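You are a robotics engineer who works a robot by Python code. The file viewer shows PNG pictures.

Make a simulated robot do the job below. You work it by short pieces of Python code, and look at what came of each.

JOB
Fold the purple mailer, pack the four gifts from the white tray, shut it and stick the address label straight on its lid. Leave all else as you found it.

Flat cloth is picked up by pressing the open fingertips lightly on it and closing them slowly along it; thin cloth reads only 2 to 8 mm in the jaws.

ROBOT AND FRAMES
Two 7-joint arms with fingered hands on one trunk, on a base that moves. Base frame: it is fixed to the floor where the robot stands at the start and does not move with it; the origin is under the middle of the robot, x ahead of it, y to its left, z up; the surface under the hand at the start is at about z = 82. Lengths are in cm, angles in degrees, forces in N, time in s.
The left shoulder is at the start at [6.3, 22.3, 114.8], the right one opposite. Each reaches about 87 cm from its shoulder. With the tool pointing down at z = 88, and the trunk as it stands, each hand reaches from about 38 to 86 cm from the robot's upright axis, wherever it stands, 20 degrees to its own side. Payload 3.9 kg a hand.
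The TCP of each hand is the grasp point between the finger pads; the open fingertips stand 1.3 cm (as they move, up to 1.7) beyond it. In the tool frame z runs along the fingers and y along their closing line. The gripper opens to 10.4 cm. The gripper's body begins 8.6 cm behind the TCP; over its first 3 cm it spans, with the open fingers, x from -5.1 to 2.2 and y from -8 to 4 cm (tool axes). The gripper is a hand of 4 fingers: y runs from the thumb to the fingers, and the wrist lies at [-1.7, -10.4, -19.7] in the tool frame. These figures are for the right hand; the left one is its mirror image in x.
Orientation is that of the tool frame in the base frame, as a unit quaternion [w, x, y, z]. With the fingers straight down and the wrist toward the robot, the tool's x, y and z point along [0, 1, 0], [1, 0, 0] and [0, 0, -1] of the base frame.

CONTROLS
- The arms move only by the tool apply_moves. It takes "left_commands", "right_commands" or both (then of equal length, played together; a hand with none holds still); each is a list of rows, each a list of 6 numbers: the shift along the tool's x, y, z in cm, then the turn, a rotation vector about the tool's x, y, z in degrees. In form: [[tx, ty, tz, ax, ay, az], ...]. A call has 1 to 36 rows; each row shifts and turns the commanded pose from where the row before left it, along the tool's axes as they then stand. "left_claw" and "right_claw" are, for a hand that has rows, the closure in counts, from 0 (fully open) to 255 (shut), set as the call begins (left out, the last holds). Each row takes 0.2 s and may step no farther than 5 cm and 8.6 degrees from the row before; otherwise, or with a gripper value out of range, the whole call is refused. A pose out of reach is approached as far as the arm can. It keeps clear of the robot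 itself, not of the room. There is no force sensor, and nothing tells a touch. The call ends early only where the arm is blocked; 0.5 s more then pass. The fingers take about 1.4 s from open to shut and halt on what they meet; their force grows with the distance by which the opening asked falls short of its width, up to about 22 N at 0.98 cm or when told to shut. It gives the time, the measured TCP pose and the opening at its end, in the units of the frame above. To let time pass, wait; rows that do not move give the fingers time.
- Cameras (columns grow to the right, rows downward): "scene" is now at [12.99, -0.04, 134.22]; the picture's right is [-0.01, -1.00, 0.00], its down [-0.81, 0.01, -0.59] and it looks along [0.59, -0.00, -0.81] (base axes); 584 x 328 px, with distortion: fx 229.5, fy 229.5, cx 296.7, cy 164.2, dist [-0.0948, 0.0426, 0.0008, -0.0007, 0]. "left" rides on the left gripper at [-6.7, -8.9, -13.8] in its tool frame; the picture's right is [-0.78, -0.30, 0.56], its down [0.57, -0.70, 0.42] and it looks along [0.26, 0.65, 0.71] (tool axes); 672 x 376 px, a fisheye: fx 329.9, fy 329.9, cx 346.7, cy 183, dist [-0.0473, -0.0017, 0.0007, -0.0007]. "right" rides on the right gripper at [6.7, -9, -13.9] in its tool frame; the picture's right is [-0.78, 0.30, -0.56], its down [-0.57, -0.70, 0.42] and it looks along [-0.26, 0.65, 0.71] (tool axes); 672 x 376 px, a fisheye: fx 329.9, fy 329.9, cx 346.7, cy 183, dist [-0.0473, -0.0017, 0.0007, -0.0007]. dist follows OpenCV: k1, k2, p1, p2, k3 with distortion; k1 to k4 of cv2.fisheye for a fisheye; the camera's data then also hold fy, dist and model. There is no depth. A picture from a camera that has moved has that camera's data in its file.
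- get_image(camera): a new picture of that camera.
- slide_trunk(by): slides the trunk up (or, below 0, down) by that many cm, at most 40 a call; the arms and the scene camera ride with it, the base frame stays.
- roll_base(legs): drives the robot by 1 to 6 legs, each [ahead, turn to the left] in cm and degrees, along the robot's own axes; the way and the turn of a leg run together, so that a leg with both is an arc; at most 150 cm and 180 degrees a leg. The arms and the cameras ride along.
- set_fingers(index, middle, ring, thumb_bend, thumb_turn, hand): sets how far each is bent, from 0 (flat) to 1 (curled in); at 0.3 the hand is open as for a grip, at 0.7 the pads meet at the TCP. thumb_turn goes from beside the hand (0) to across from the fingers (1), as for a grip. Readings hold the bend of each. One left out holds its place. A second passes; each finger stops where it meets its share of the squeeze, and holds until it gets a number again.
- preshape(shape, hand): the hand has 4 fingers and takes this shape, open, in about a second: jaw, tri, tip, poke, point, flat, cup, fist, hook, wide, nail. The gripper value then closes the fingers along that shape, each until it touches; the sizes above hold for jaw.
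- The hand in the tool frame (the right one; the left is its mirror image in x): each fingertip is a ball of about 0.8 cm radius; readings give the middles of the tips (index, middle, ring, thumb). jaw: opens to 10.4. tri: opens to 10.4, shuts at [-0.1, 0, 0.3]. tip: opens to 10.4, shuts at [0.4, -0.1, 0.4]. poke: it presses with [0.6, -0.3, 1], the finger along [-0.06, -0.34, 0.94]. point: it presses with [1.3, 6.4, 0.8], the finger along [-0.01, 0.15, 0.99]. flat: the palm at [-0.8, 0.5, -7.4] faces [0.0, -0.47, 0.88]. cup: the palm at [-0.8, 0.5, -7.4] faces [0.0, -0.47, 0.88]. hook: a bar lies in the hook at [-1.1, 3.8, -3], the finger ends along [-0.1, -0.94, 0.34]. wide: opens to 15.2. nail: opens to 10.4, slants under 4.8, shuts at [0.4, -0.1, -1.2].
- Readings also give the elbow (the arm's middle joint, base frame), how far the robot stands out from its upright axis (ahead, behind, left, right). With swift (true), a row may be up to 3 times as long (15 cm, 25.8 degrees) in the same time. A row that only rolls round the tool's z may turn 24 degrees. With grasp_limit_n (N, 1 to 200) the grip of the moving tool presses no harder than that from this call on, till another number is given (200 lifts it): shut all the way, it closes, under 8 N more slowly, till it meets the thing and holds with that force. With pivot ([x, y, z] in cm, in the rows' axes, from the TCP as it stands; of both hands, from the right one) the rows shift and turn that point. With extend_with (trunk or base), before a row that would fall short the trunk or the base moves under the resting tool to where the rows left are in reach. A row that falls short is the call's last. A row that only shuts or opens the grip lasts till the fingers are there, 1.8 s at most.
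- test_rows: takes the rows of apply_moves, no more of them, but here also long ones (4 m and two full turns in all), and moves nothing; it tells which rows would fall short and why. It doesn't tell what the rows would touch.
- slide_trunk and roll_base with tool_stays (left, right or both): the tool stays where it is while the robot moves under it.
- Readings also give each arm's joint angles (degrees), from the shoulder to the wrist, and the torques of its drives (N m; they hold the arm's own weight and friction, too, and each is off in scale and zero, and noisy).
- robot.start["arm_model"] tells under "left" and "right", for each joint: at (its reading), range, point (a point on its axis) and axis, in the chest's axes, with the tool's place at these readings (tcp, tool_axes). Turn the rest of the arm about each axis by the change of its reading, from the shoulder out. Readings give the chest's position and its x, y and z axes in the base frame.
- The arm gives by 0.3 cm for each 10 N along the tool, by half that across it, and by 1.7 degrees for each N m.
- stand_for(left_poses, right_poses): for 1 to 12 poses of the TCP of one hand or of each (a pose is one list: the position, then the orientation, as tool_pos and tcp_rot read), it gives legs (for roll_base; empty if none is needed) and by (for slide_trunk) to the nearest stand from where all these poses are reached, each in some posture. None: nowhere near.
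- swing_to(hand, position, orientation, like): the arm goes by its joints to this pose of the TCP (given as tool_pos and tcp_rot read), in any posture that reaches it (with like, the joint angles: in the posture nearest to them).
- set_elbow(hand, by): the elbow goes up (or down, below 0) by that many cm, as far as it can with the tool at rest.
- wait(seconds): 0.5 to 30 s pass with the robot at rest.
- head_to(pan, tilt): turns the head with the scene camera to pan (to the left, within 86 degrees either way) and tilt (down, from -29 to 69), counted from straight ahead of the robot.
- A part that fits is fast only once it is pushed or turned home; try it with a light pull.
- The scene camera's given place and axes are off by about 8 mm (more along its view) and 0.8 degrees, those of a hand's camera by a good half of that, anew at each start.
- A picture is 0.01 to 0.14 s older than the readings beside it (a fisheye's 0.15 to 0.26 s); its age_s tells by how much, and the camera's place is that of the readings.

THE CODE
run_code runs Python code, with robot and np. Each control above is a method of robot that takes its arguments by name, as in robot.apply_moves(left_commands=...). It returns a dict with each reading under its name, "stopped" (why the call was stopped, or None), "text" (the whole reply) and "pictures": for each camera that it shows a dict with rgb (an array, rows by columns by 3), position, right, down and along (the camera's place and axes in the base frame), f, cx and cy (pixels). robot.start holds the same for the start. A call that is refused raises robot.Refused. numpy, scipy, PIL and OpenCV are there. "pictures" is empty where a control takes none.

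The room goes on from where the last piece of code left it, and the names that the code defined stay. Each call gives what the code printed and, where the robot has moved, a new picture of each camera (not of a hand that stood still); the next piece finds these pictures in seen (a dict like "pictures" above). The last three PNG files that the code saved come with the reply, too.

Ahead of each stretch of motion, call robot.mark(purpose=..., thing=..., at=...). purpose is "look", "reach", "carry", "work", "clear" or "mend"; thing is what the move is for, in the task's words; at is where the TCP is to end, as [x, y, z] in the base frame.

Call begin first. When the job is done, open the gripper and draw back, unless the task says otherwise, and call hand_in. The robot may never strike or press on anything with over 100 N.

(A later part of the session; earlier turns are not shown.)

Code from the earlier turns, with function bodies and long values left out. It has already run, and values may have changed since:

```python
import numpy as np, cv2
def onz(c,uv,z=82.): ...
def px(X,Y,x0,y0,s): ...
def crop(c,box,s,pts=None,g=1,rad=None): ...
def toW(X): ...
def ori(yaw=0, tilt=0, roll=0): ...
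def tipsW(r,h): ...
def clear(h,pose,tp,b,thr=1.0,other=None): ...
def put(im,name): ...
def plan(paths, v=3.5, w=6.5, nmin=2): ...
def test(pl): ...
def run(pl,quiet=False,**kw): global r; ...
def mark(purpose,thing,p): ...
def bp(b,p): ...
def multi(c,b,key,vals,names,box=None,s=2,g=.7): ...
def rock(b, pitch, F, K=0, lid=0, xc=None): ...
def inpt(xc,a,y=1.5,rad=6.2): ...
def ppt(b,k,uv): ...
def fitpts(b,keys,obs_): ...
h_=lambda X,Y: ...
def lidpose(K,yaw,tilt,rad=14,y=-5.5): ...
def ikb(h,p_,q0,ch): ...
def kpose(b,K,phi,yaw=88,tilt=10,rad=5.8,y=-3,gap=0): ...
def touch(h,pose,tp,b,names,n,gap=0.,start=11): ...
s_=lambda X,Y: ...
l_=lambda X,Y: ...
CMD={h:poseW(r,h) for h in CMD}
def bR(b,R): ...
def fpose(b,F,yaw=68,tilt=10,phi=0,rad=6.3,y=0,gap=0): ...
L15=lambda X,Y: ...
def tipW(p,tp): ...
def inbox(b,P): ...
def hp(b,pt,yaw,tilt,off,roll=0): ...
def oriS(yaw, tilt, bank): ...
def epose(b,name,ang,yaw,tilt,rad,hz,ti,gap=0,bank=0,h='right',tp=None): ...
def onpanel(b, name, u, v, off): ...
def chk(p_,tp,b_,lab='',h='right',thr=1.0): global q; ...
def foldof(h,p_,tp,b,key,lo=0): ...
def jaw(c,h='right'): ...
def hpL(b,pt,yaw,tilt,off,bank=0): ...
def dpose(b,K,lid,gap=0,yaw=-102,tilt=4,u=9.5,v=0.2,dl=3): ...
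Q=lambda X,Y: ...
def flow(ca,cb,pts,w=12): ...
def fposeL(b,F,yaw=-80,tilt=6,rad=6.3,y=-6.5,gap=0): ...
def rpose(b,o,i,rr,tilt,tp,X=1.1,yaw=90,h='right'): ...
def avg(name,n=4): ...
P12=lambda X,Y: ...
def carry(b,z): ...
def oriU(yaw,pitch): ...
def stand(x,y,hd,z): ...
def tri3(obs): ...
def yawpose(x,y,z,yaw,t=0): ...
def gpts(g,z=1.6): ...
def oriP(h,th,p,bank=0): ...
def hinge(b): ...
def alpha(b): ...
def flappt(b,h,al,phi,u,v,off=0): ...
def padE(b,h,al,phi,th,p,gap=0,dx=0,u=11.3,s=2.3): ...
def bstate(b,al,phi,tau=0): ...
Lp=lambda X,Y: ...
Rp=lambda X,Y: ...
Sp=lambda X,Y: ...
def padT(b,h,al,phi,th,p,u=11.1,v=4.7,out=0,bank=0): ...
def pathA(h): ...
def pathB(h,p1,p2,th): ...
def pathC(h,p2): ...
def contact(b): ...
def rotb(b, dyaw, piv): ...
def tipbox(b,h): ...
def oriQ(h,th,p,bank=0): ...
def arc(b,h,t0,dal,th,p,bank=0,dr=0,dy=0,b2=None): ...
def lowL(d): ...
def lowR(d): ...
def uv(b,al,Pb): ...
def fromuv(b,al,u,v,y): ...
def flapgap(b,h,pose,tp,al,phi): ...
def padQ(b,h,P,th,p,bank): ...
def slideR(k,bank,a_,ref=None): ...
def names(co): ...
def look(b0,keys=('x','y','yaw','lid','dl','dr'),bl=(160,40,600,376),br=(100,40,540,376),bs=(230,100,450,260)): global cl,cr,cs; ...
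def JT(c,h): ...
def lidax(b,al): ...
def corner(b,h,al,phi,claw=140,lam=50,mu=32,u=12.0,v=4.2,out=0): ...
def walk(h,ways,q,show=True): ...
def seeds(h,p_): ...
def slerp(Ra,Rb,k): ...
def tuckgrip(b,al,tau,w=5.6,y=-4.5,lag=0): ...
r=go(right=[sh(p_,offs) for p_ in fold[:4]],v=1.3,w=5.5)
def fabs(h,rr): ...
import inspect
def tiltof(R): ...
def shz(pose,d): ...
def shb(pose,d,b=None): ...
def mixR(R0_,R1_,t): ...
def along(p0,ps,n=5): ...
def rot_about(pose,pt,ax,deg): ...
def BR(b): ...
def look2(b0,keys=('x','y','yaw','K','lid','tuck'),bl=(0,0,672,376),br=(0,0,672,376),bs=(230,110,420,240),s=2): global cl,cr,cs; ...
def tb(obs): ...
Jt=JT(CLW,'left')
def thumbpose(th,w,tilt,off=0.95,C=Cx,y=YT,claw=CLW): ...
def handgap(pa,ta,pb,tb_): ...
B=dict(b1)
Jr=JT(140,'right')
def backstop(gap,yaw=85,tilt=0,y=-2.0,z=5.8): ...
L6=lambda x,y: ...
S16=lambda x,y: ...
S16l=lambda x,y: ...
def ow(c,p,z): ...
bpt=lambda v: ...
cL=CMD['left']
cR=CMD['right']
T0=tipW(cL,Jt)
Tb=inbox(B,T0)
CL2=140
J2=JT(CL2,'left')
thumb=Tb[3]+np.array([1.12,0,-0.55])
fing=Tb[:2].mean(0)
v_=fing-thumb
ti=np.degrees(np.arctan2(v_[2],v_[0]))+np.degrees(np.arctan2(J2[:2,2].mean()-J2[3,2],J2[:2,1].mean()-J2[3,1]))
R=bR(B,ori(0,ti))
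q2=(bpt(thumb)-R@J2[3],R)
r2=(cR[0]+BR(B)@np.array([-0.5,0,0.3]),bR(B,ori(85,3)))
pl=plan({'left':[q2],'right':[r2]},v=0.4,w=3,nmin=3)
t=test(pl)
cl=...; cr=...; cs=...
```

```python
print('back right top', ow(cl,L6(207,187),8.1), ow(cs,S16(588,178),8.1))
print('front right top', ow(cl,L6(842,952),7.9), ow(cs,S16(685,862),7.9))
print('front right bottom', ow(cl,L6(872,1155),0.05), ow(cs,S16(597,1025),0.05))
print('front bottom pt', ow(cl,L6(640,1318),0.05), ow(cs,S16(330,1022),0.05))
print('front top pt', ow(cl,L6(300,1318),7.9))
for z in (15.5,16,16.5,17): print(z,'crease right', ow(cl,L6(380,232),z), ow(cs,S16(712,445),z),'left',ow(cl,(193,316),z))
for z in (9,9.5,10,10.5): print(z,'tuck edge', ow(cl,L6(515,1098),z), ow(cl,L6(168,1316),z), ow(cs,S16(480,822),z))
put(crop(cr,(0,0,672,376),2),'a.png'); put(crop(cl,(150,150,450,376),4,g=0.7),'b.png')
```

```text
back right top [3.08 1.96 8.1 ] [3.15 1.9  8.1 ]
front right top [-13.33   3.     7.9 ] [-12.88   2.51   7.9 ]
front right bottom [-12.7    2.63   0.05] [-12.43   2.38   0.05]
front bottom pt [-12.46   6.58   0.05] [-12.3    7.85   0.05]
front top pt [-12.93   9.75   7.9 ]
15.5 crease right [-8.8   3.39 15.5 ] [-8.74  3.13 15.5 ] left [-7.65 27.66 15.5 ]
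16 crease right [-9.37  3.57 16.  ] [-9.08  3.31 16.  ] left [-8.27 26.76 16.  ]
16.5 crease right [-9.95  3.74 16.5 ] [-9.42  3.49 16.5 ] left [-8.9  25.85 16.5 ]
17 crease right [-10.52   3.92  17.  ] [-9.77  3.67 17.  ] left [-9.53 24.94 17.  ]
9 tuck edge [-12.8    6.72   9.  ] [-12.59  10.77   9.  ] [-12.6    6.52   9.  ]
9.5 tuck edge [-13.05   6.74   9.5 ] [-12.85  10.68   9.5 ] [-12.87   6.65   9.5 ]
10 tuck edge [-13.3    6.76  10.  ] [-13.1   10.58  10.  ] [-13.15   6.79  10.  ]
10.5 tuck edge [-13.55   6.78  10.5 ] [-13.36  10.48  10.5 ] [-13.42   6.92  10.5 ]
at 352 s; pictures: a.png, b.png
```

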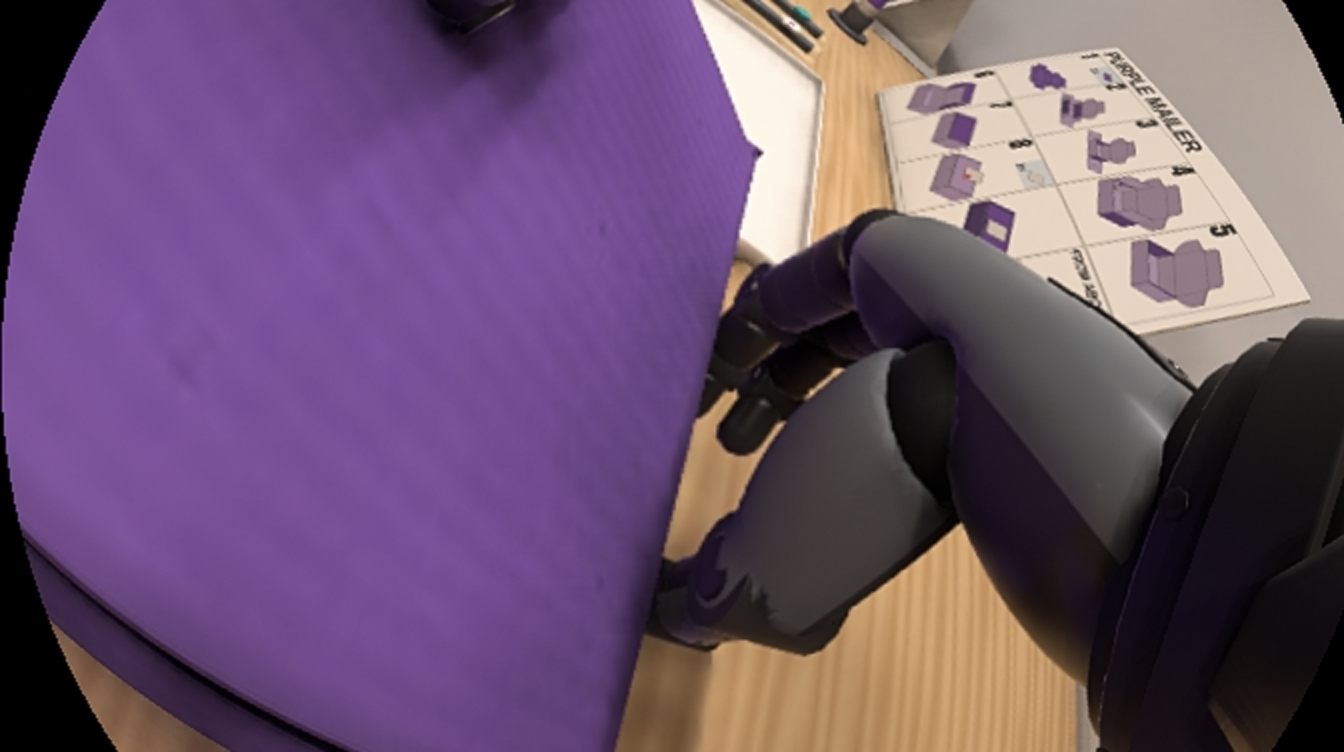

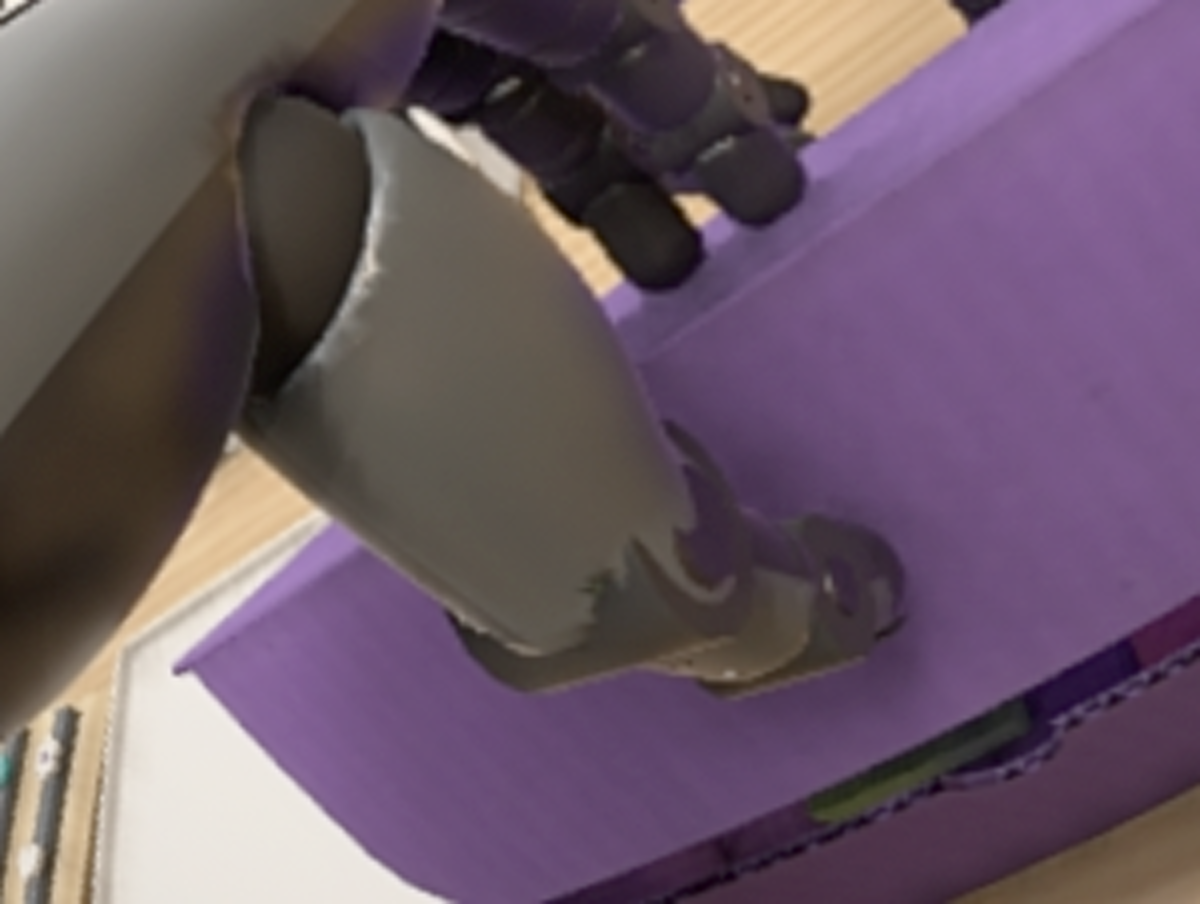

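```python
B.update(x=-4.1,y=14.55,yaw=-2.6,F=85,K=92.5,lid=180-92.5-33.2,tuck=95)
cL=CMD['left']; cR=CMD['right']
J_act=np.array(r['left_fingertips'])
fing=tipW(cL,J_act)[:2].mean(0)
Yb=BR(B)[:,1]
q3=(cL[0]+cL[1][:,1]*0.45+BR(B)@np.array([0.2,0,0]),cL[1])
q3=rot_about(q3,fing,Yb,-3.0)
print(tiltof(cL[1]),tiltof(q3[1]))
J3=J_act.copy(); J3[:3,1]-=0.45; J3[3,1]+=0.45
print(inbox(B,tipW(cL,J_act)).round(2)); print(inbox(B,tipW(q3,J3)).round(2))
r3=(cR[0]+BR(B)@np.array([-0.4,0,0.1]),cR[1])
pl=plan({'left':[q3],'right':[r3]},v=0.4,w=3,nmin=3); t=test(pl)
if 'every row is in reach' in t:
    mark('work','tuck flap of the purple mailer',q3[0])
    run(pl,left_claw=165)
    cl=avg('left'); cs=avg('scene'); cr=avg('right')
    put(crop(cl,(420,80,600,300),6,g=0.65),'a.png'); put(crop(cs,(320,140,380,215),16,g=0.65),'b.png'); put(crop(cl,(150,150,450,376),4,g=0.7),'c.png')
```

```text
12.373765142931806 15.371057801741067
[[-1.13 -2.13 14.58]
 [-0.95 -0.12 14.59]
 [-1.58  2.07 14.78]
 [-7.57 -1.14 13.26]]
[[-0.93 -2.13 14.59]
 [-0.76 -0.12 14.6 ]
 [-1.39  2.07 14.76]
 [-6.42 -1.14 13.17]]
3 rows: every row is in reach
left fingertips at the last pose, as now bent (base frame): [[49.5, -24.7, 96.8], [50.0, -22.6, 96.8], [50.0, -20.5, 97.1], [43.5, -22.3, 95.1]]
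right fingertips at the last pose, as now bent (base frame): [[58.9, -23.0, 87.7], [60.9, -23.7, 87.7], [62.9, -24.4, 88.1], [57.9, -29.3, 87.5]]
left tcp [-8.01 13.44 14.27] err [-0.08 -0.14  0.05] [-0.1  0.6 -0.4] w 4.92 bend [0.52, 0.5, 0.54, 0.51, 1.0]
   tips [[-5.0, 12.3, 14.68], [-4.49, 14.28, 14.74], [-5.07, 16.5, 15.0], [-11.14, 13.66, 13.17]]
   q [71.0, 27.9, -100.5, 112.1, 12.5, -85.7, 114.9] tq [15.42, 5.58, 8.41, -0.12, -1.59, -0.6, 0.08] elb [-20.  50.  40.]
right tcp [ 5.17 12.41  5.89] err [ 0.25 -0.27 -0.31] [-0.1  0.1 -0.5] w 4.63 bend [0.52, 0.52, 0.52, 0.53, 1.0]
   tips [[4.58, 15.68, 5.68], [6.68, 15.28, 5.57], [8.78, 14.97, 6.07], [4.81, 9.3, 5.4]]
   q [77.8, 39.5, -123.3, 58.5, 3.2, 39.1, 71.5] tq [19.15, 5.49, 7.05, -2.06, 0.61, 1.83, 0.13] elb [-21. -10.  45.]
at 353 s; pictures: scene, left, a.png, b.png, c.png
```

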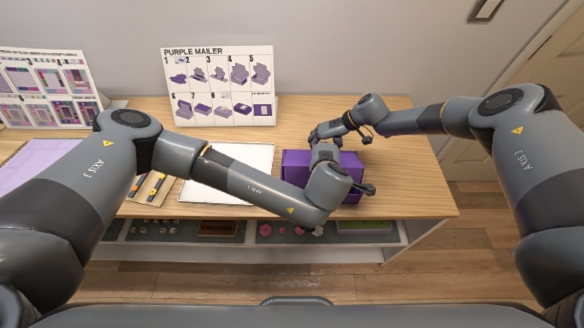

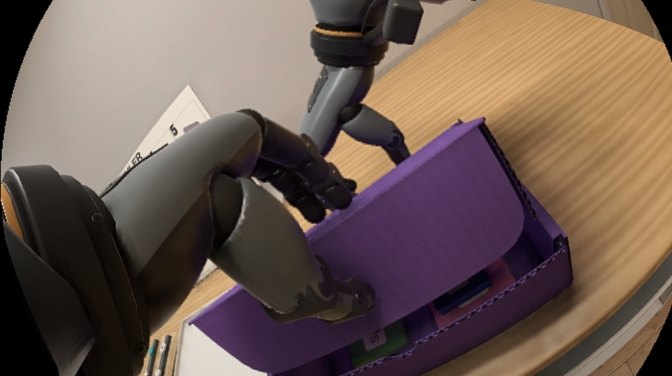

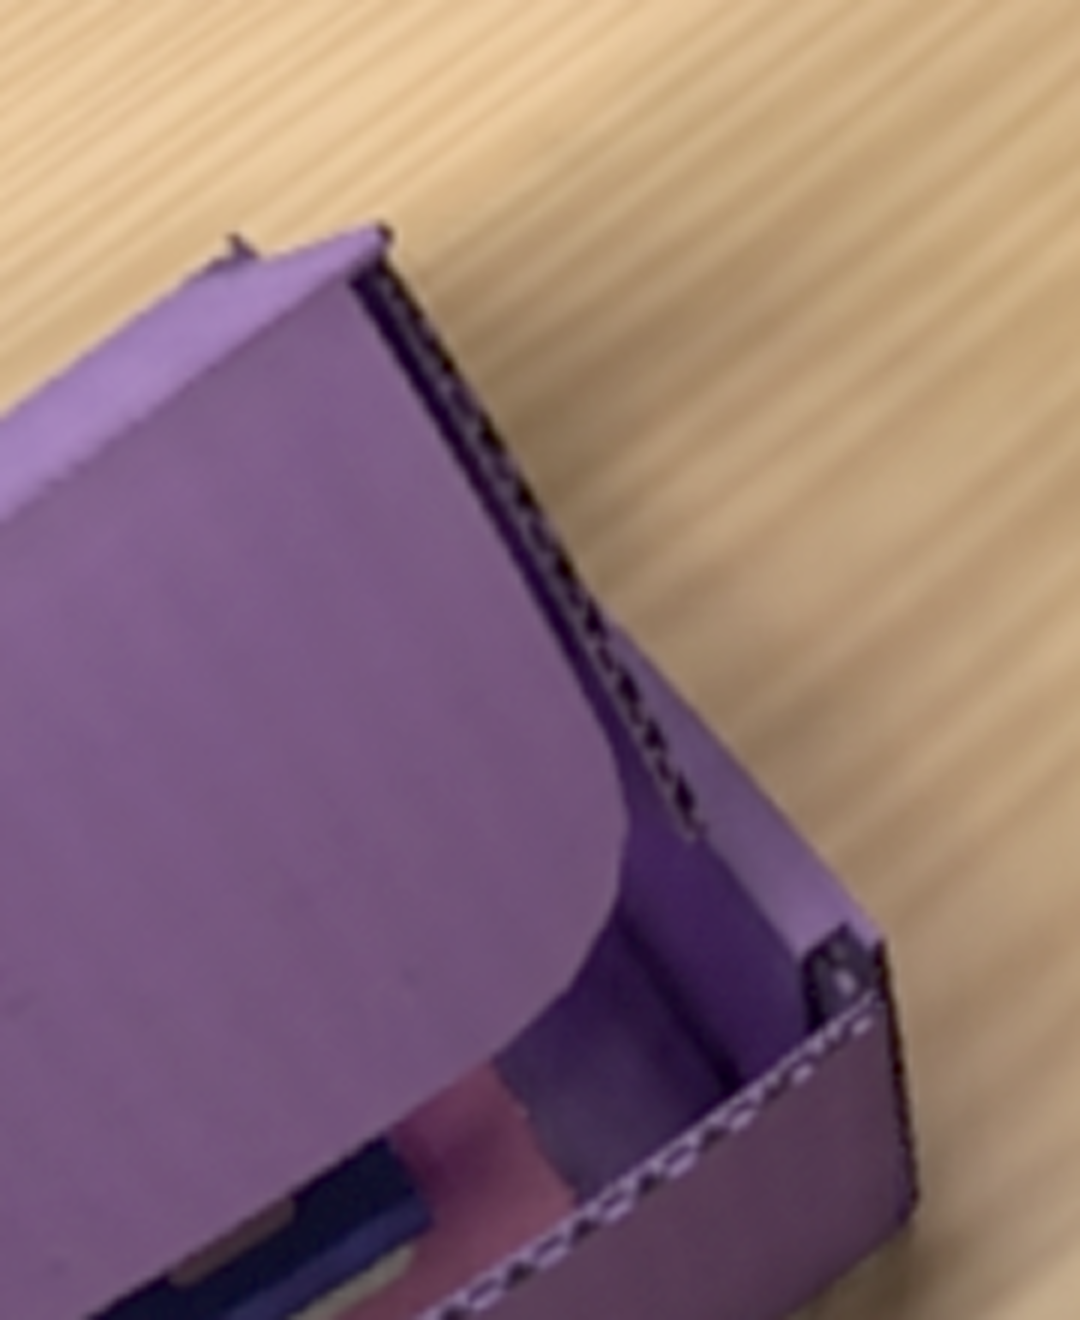

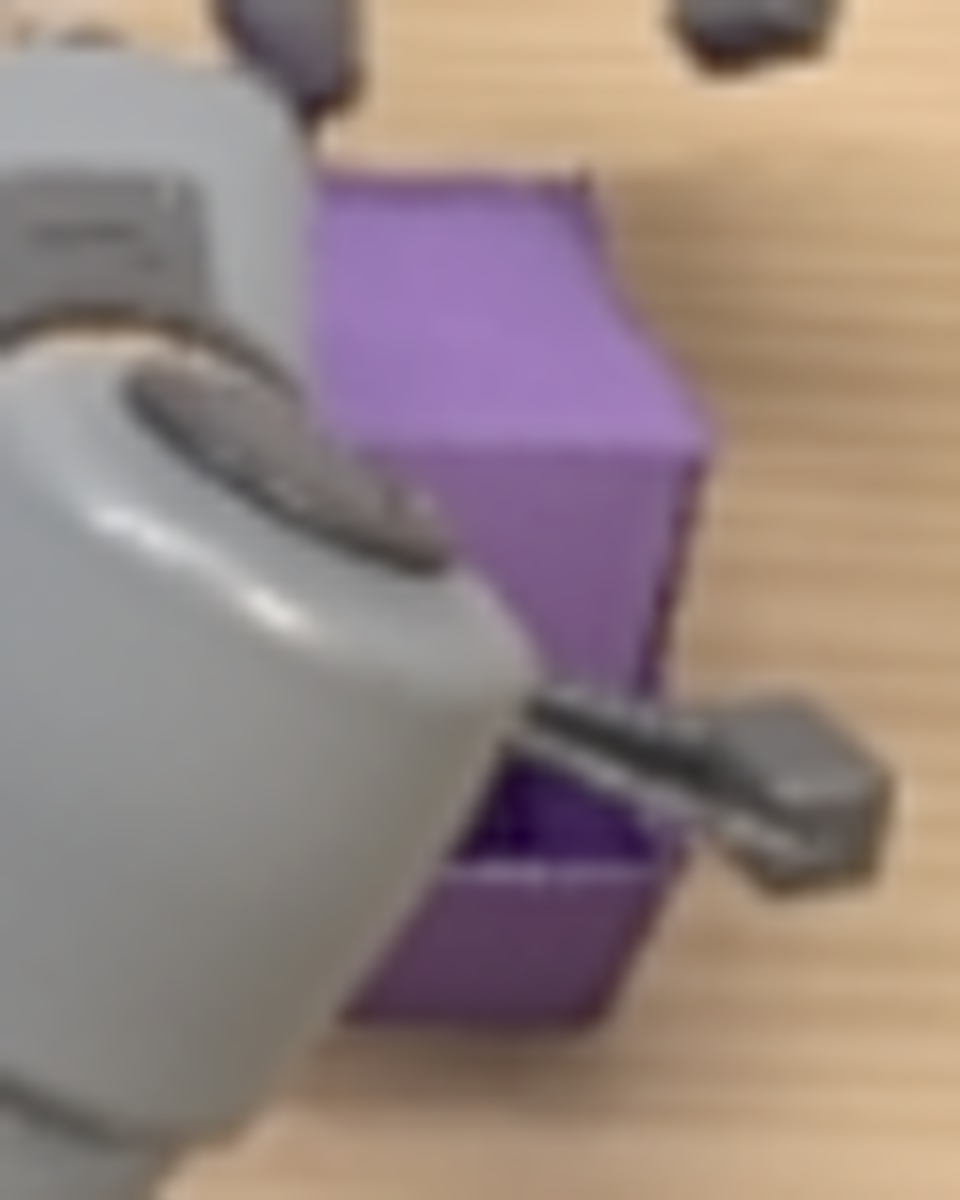

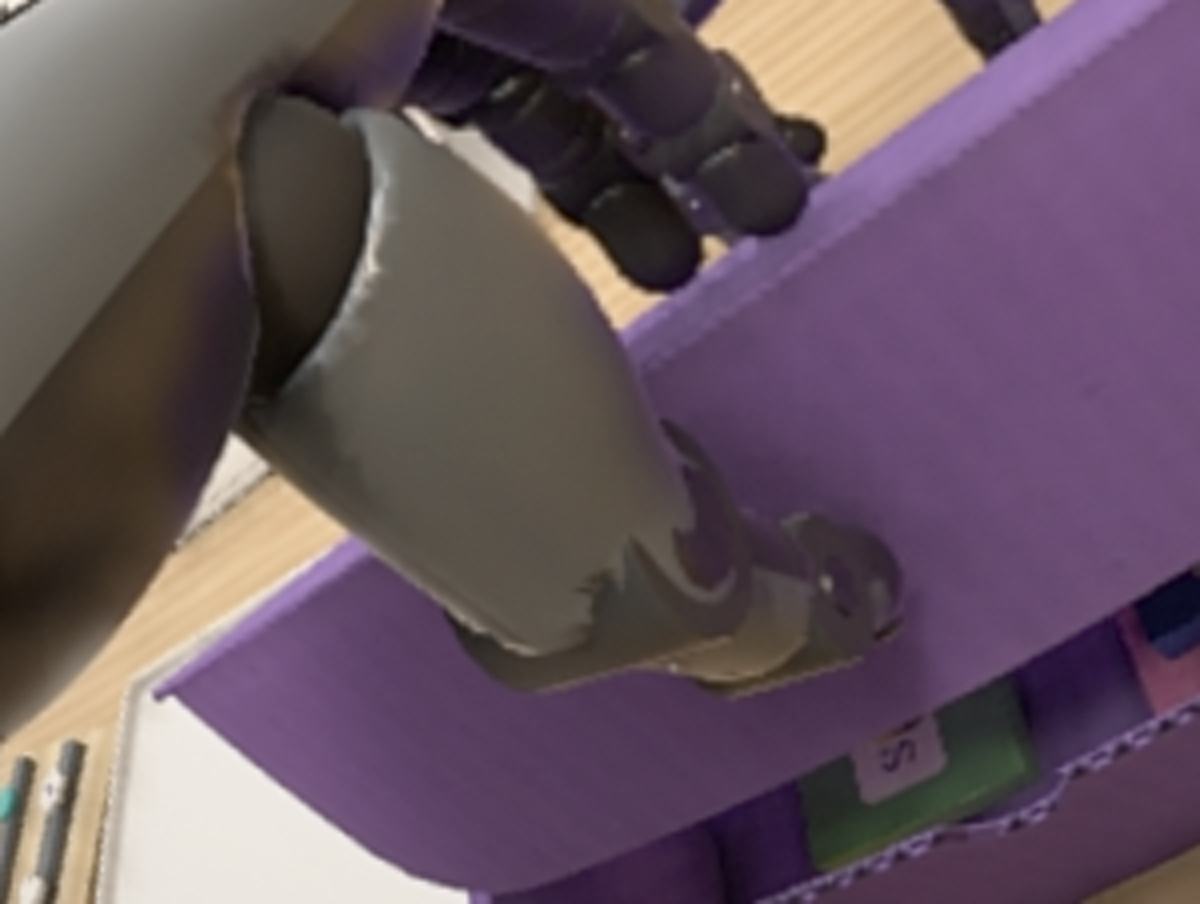

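```python
hb=ow(cl,L6(235,238),8.1); ft=ow(cl,L6(880,1008),7.9); ft2=ow(cl,L6(425,1318),7.9)
print('back right top',hb,'front top',ft,ft2)
for z in (16,16.3,16.6): print(z,'crease right', ow(cl,L6(386,235),z),'left',ow(cl,(150+155/4-.5,150+695/4-.5),z))
for z in (9,9.3,9.6,10): print(z,'tuck edge', ow(cl,L6(490,1055),z), ow(cl,L6(85,1316),z), ow(cl,(150+600/4-.5,150+868/4-.5),z))
print(r['left_fingertips'])
```

```text
back right top [3.01 2.02 8.1 ] front top [-13.4    3.04   7.9 ] [-13.01   8.52   7.9 ]
16 crease right [-9.13  3.49 16.  ] left [-8.22 27.1  16.  ]
16.3 crease right [-9.51  3.61 16.3 ] left [-8.62 26.5  16.3 ]
16.6 crease right [-9.88  3.72 16.6 ] left [-9.02 25.91 16.6 ]
9 tuck edge [-11.54   6.59   9.  ] [-11.36  11.37   9.  ] [-11.05  22.46   9.  ]
9.3 tuck edge [-11.72   6.6    9.3 ] [-11.54  11.3    9.3 ] [-11.24  22.19   9.3 ]
9.6 tuck edge [-11.89   6.61   9.6 ] [-11.72  11.22   9.6 ] [-11.43  21.92   9.6 ]
10 tuck edge [-12.13   6.63  10.  ] [-11.96  11.13  10.  ] [-11.68  21.57  10.  ]
[[-0.98, 3.07, 0.39], [1.03, 3.47, 0.43], [3.21, 2.86, -0.01], [0.05, -3.31, 0.26]]
at 353 s; pictures: none, as the robot has not moved
```

```python
B.update(x=-4.15,y=14.55,yaw=-2.6,F=85,K=92.5,lid=180-92.5-33.7,tuck=107)
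Hw=bp(B,hinge(B)); Yb=BR(B)[:,1]; print(Hw)
cL=CMD['left']; J_act=np.array(r['left_fingertips'])
low=[rot_about(cL,Hw,Yb,-d) for d in (5,10,15)]
for q,d in zip(low,(5,10,15)):
    print(inbox(B,tipW(q,J_act)).round(1).tolist(),clear('left',q,J_act,bstate(B,33.7-d,89,107),thr=1.2),handgap(q,J_act,CMD['right'],Jr))
pl=plan({'left':low},v=0.7,w=3); t=test(pl)
if 'every row is in reach' in t:
    mark('work','lid of the purple mailer',low[-1][0])
    run(pl)
    cl=avg('left'); cs=avg('scene'); cr=avg('right')
    put(crop(cl,(150,60,620,376),3,g=0.7),'a.png'); put(crop(cs,(260,120,400,230),8,g=0.7),'b.png'); put(crop(cr,(0,0,672,376),2),'c.png')
```

```text
[ 3.49752613 14.20272787  8.01248095]
[[-1.2, -2.1, 13.9], [-0.8, -0.1, 14.0], [-1.5, 2.1, 14.2], [-7.2, -1.1, 11.8]] ['lid-indextip 0.1', 'tuck-thumbtip -0.4'] (6.5, 'middle', 'palm')
[[-1.7, -2.1, 13.1], [-1.3, -0.1, 13.2], [-2.0, 2.1, 13.4], [-7.5, -1.1, 10.5]] ['lid-indextip 0.1', 'tuck-thumbtip -0.4'] (7.1, 'middle', 'palm')
[[-2.1, -2.1, 12.3], [-1.7, -0.1, 12.4], [-2.5, 2.1, 12.5], [-7.7, -1.1, 9.2]] ['F-thumbtip 0.8', 'lid-indextip 0.1', 'tuck-thumbtip -0.4'] (7.7, 'middle', 'palm')
6 rows: every row is in reach
left fingertips at the last pose, as now bent (base frame): [[47.9, -24.3, 94.3], [48.6, -22.3, 94.5], [48.4, -20.1, 94.6], [42.7, -22.0, 91.2]]
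left tcp [-9.13 13.53 11.17] err [ 0.02 -0.11  0.11] [ 0.2  0.1 -0.1] w 4.8 bend [0.52, 0.5, 0.54, 0.52, 1.0]
   tips [[-6.34, 12.4, 12.38], [-5.87, 14.39, 12.55], [-6.51, 16.6, 12.63], [-11.7, 13.79, 9.33]]
   q [67.7, 21.3, -111.4, 105.6, -5.7, -93.9, 125.3] tq [14.21, 4.23, 7.48, 0.5, -1.11, -0.6, 0.1] elb [-21.  47.  37.]
at 354 s; pictures: scene, left, a.png, b.png, c.png
```

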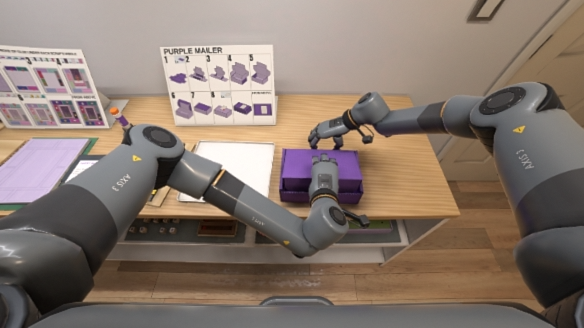

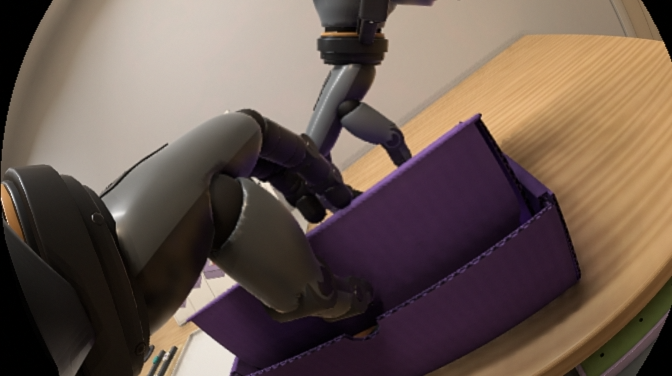

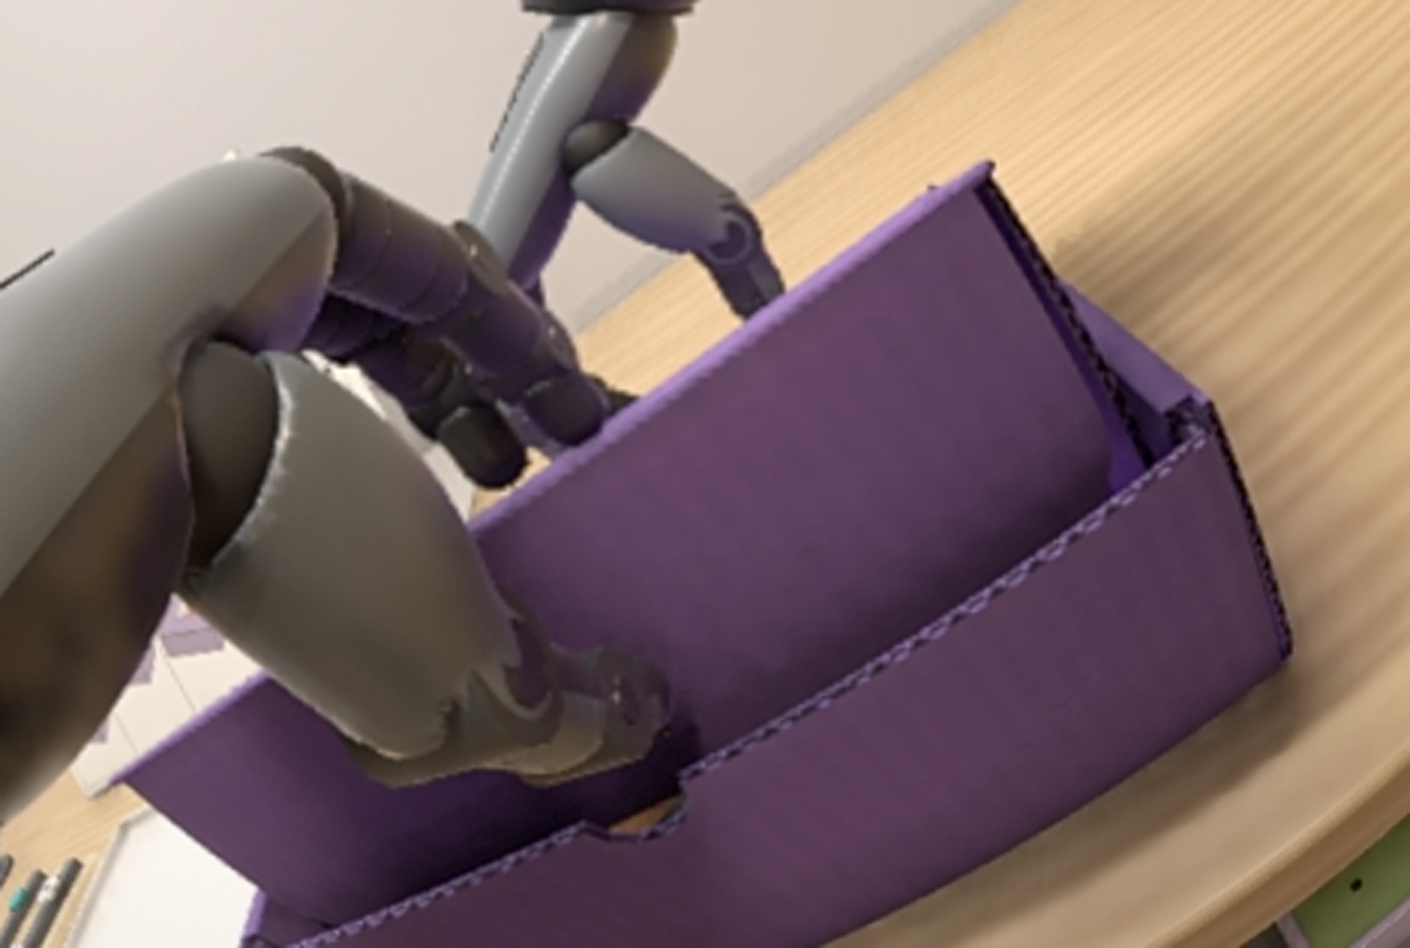

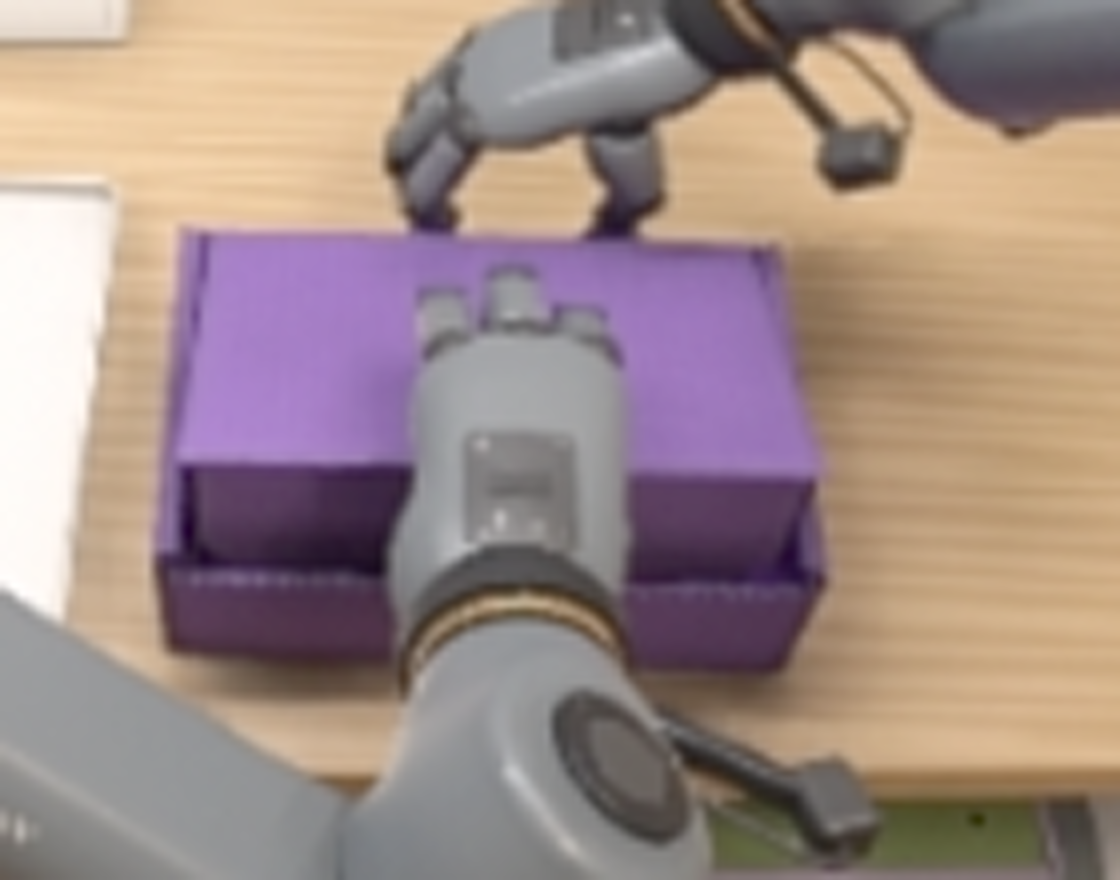

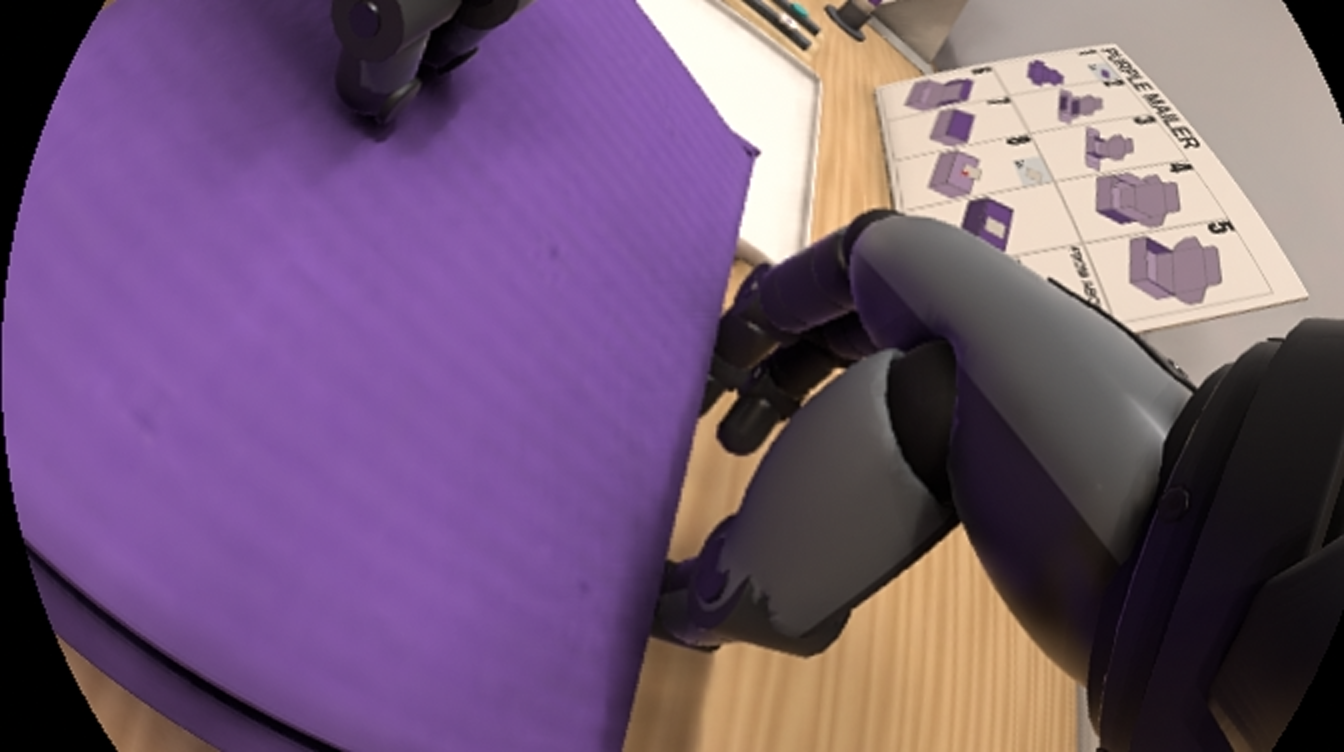

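```python
B=bstate(B,19,89,105)
CL4=125; J4=JT(CL4,'left')
T=inbox(B,tipsW(r,'left')); print(np.array(uv(B,19,T)).round(2).tolist())
def presspose(al,u,tilt,y=-1.1,v=-0.85,J=J4):
    e,n=lidax(B,al); pt=hinge(B)+u*e+v*n+np.array([0,y,0])
    R=bR(B,ori(0,tilt)); return (bp(B,pt)-R@J[:2].mean(0),R)
seq=[(18.3,10.6,21),(16,10.7,11),(9,10.8,6),(3,10.85,5),(-2,10.85,5)]
ps=[presspose(*s) for s in seq]
for q,s in zip(ps,seq):
    print(inbox(B,tipW(q,J4)).round(1).tolist(),clear('left',q,J4,bstate(B,max(s[0],0),89,82+s[0]*0.95 if s[0]>8 else 88),thr=1.0))
pl=plan({'left':ps},v=0.8,w=4.5); t=test(pl)
if 'every row is in reach' in t:
    mark('work','lid of the purple mailer',ps[-1][0])
    run(pl,left_claw=CL4)
    cl=avg('left'); cs=avg('scene'); cr=avg('right')
    put(crop(cl,(150,60,620,376),3,g=0.7),'a.png'); put(crop(cs,(260,120,400,230),8,g=0.7),'b.png'); put(crop(cr,(0,0,672,376),2),'c.png')
```

```text
[[10.63, -0.95], [10.33, -1.24], [11.06, -1.08], [14.77, 3.69]]
[[-2.2, -2.1, 12.2], [-2.1, -0.1, 12.1], [-2.3, 2.1, 12.5], [-8.8, -1.2, 9.8]] ['lid-middletip 0.0', 'tuck-thumbtip 0.3']
[[-2.4, -2.1, 11.8], [-2.4, -0.1, 11.8], [-2.4, 2.1, 12.2], [-9.4, -1.2, 10.6]] ['lid-middletip 0.0', 'tuck-thumbtip 0.9']
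[[-2.9, -2.1, 10.6], [-2.9, -0.1, 10.5], [-2.9, 2.1, 10.9], [-9.9, -1.2, 10.0]] ['lid-middletip 0.0']
[[-3.2, -2.1, 9.5], [-3.1, -0.1, 9.4], [-3.1, 2.1, 9.8], [-10.2, -1.2, 9.0]] ['lid-middletip 0.0']
[[-3.2, -2.1, 8.5], [-3.2, -0.1, 8.5], [-3.2, 2.1, 8.9], [-10.3, -1.2, 8.0]] ['F-thumbtip 0.8', 'lid-middletip -0.4']
10 rows: every row is in reach
left fingertips at the last pose, as now bent (base frame): [[46.4, -24.0, 90.6], [47.1, -22.0, 90.6], [47.1, -19.8, 91.0], [40.6, -21.6, 90.2]]
left tcp [-10.65  13.7    8.88] err [0.3  0.01 0.19] [-0.  -0.1  0.1] w 5.02 bend [0.5, 0.51, 0.52, 0.51, 1.0]
   tips [[-7.37, 12.6, 8.76], [-7.3, 14.67, 8.81], [-7.45, 16.74, 9.24], [-14.06, 13.92, 8.26]]
   q [67.1, 26.0, -101.0, 109.1, 17.9, -81.9, 114.0] tq [13.15, 3.49, 7.32, 2.85, -0.85, -0.11, 0.09] elb [-22.  49.  38.]
at 357 s; pictures: scene, left, a.png, b.png, c.png
```

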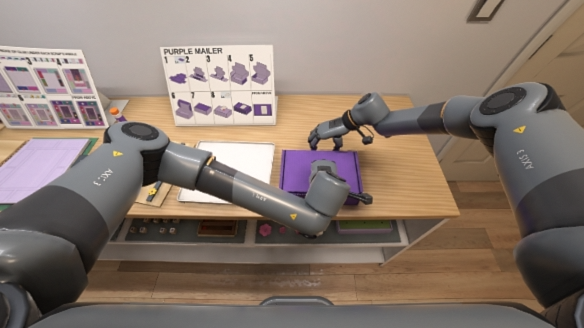

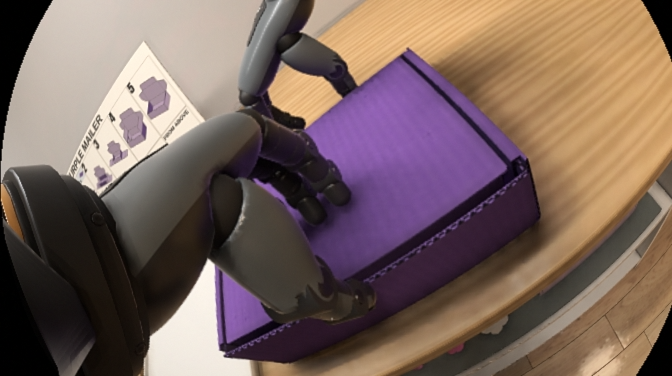

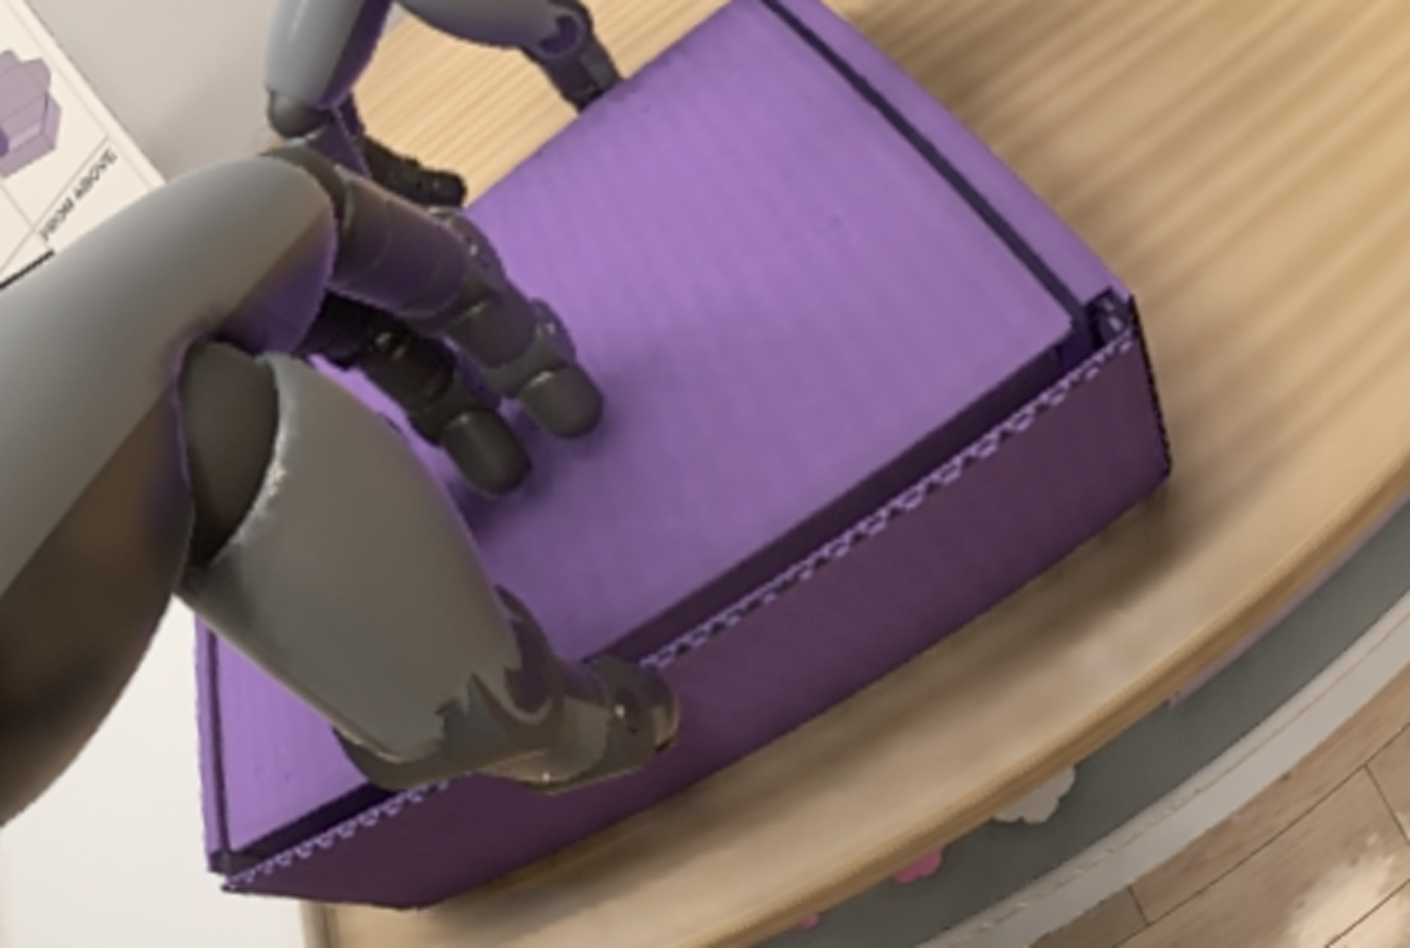

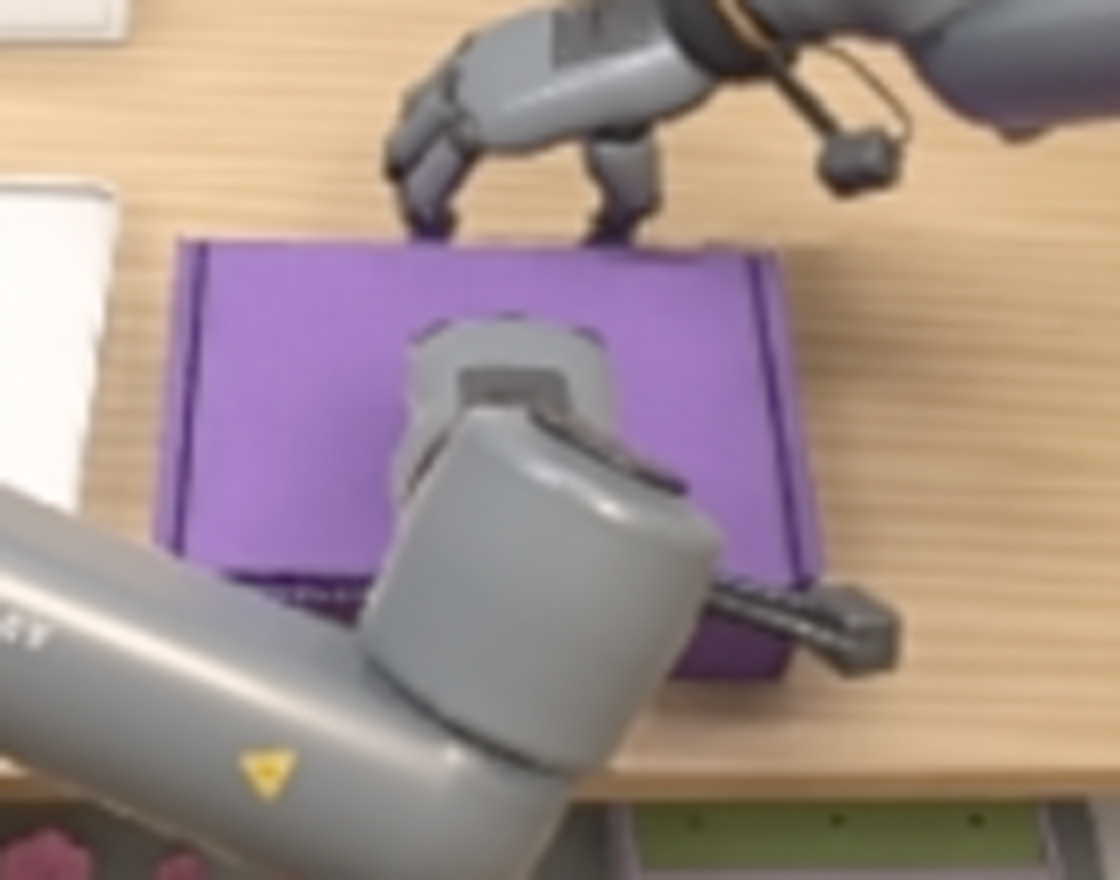

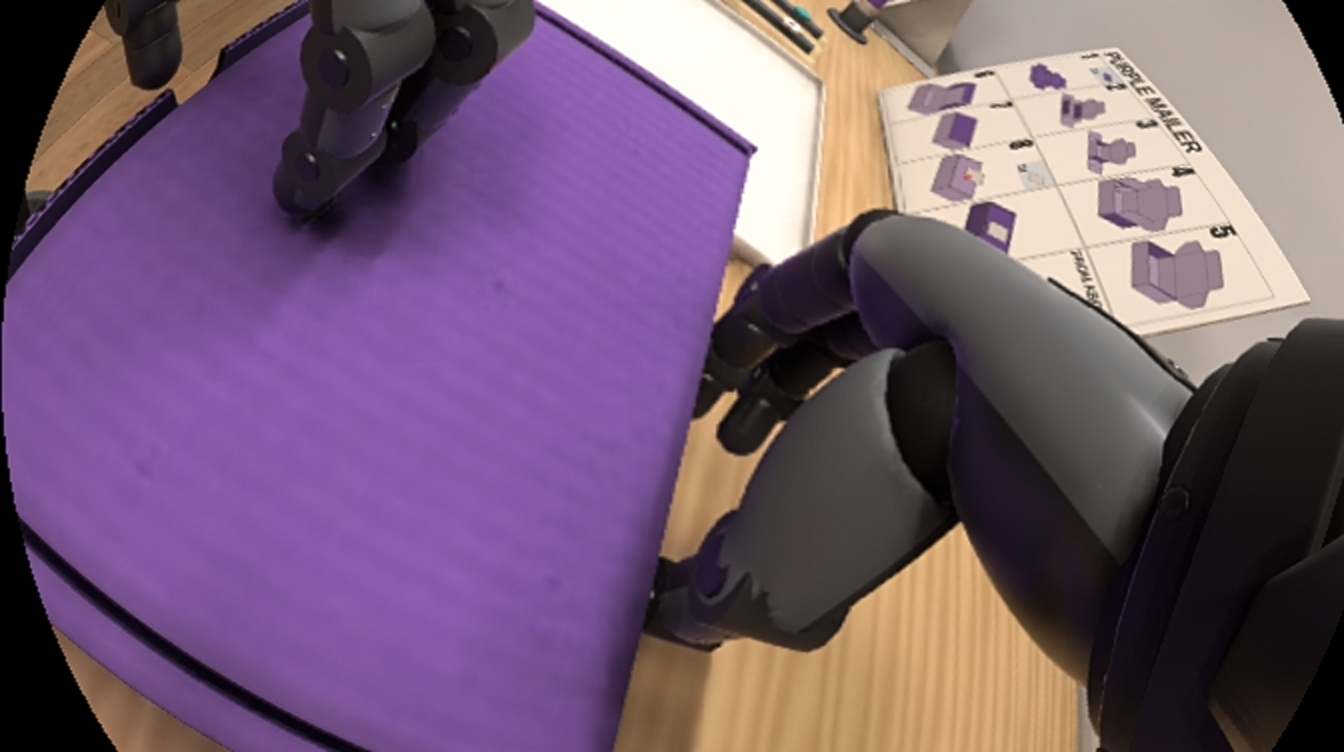

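```python
cL=CMD['left']
dn=(cL[0]+np.array([0.2,0,-0.4]),cL[1])
pl=plan({'left':[dn]},v=0.3,w=3,nmin=2); t=test(pl)
mark('work','lid of the purple mailer',dn[0]); run(pl)
up=[(cL[0]+np.array([0.0,0.3,2.0]),cL[1]),(cL[0]+np.array([-1.0,4,6.0]),cL[1])]
pl=plan({'left':up},v=2.0,w=3); t=test(pl)
if 'every row is in reach' in t:
    mark('clear','lid of the purple mailer',up[-1][0]); run(pl)
    cl=avg('left'); cs=avg('scene'); cr=avg('right')
    put(crop(cl,(150,60,620,376),3,g=0.7),'a.png'); put(crop(cs,(0,100,200,230),7,g=0.8),'b.png'); put(crop(cr,(0,0,672,376),2),'c.png')
```

```text
3 rows: every row is in reach
left fingertips at the last pose, as now bent (base frame): [[46.7, -24.1, 90.2], [47.1, -22.0, 90.2], [47.4, -19.9, 90.6], [40.5, -21.5, 89.7]]
left tcp [-10.79  13.64   8.62] err [-0.04 -0.04  0.33] [-0.1 -0.5 -0. ] w 5.1 bend [0.5, 0.51, 0.52, 0.51, 1.0]
   tips [[-7.4, 12.41, 8.51], [-7.38, 14.58, 8.66], [-7.59, 16.68, 8.99], [-14.2, 13.87, 7.98]]
   q [66.7, 26.0, -101.2, 108.8, 17.1, -81.5, 114.2] tq [12.02, 4.88, 5.68, 1.22, -0.3, -0.34, 0.04] elb [-21.  49.  38.]
5 rows: every row is in reach
left fingertips at the last pose, as now bent (base frame): [[46.3, -19.9, 96.6], [46.7, -17.9, 96.7], [47.0, -15.8, 97.0], [40.0, -17.4, 96.1]]
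left tcp [-11.95  17.48  14.72] err [-0.   -0.21  0.03] [-0.   0.   0.1] w 5.26 bend [0.5, 0.49, 0.5, 0.5, 1.0]
   tips [[-8.55, 16.25, 14.58], [-8.41, 18.48, 14.59], [-8.3, 20.62, 15.03], [-15.39, 17.64, 14.12]]
   q [68.9, 36.5, -97.2, 123.4, 20.1, -86.4, 111.7] tq [14.87, 3.88, 8.3, 2.35, -1.41, -0.32, 0.08] elb [-22.  54.  41.]
at 360 s; pictures: scene, left, a.png, b.png, c.png
```

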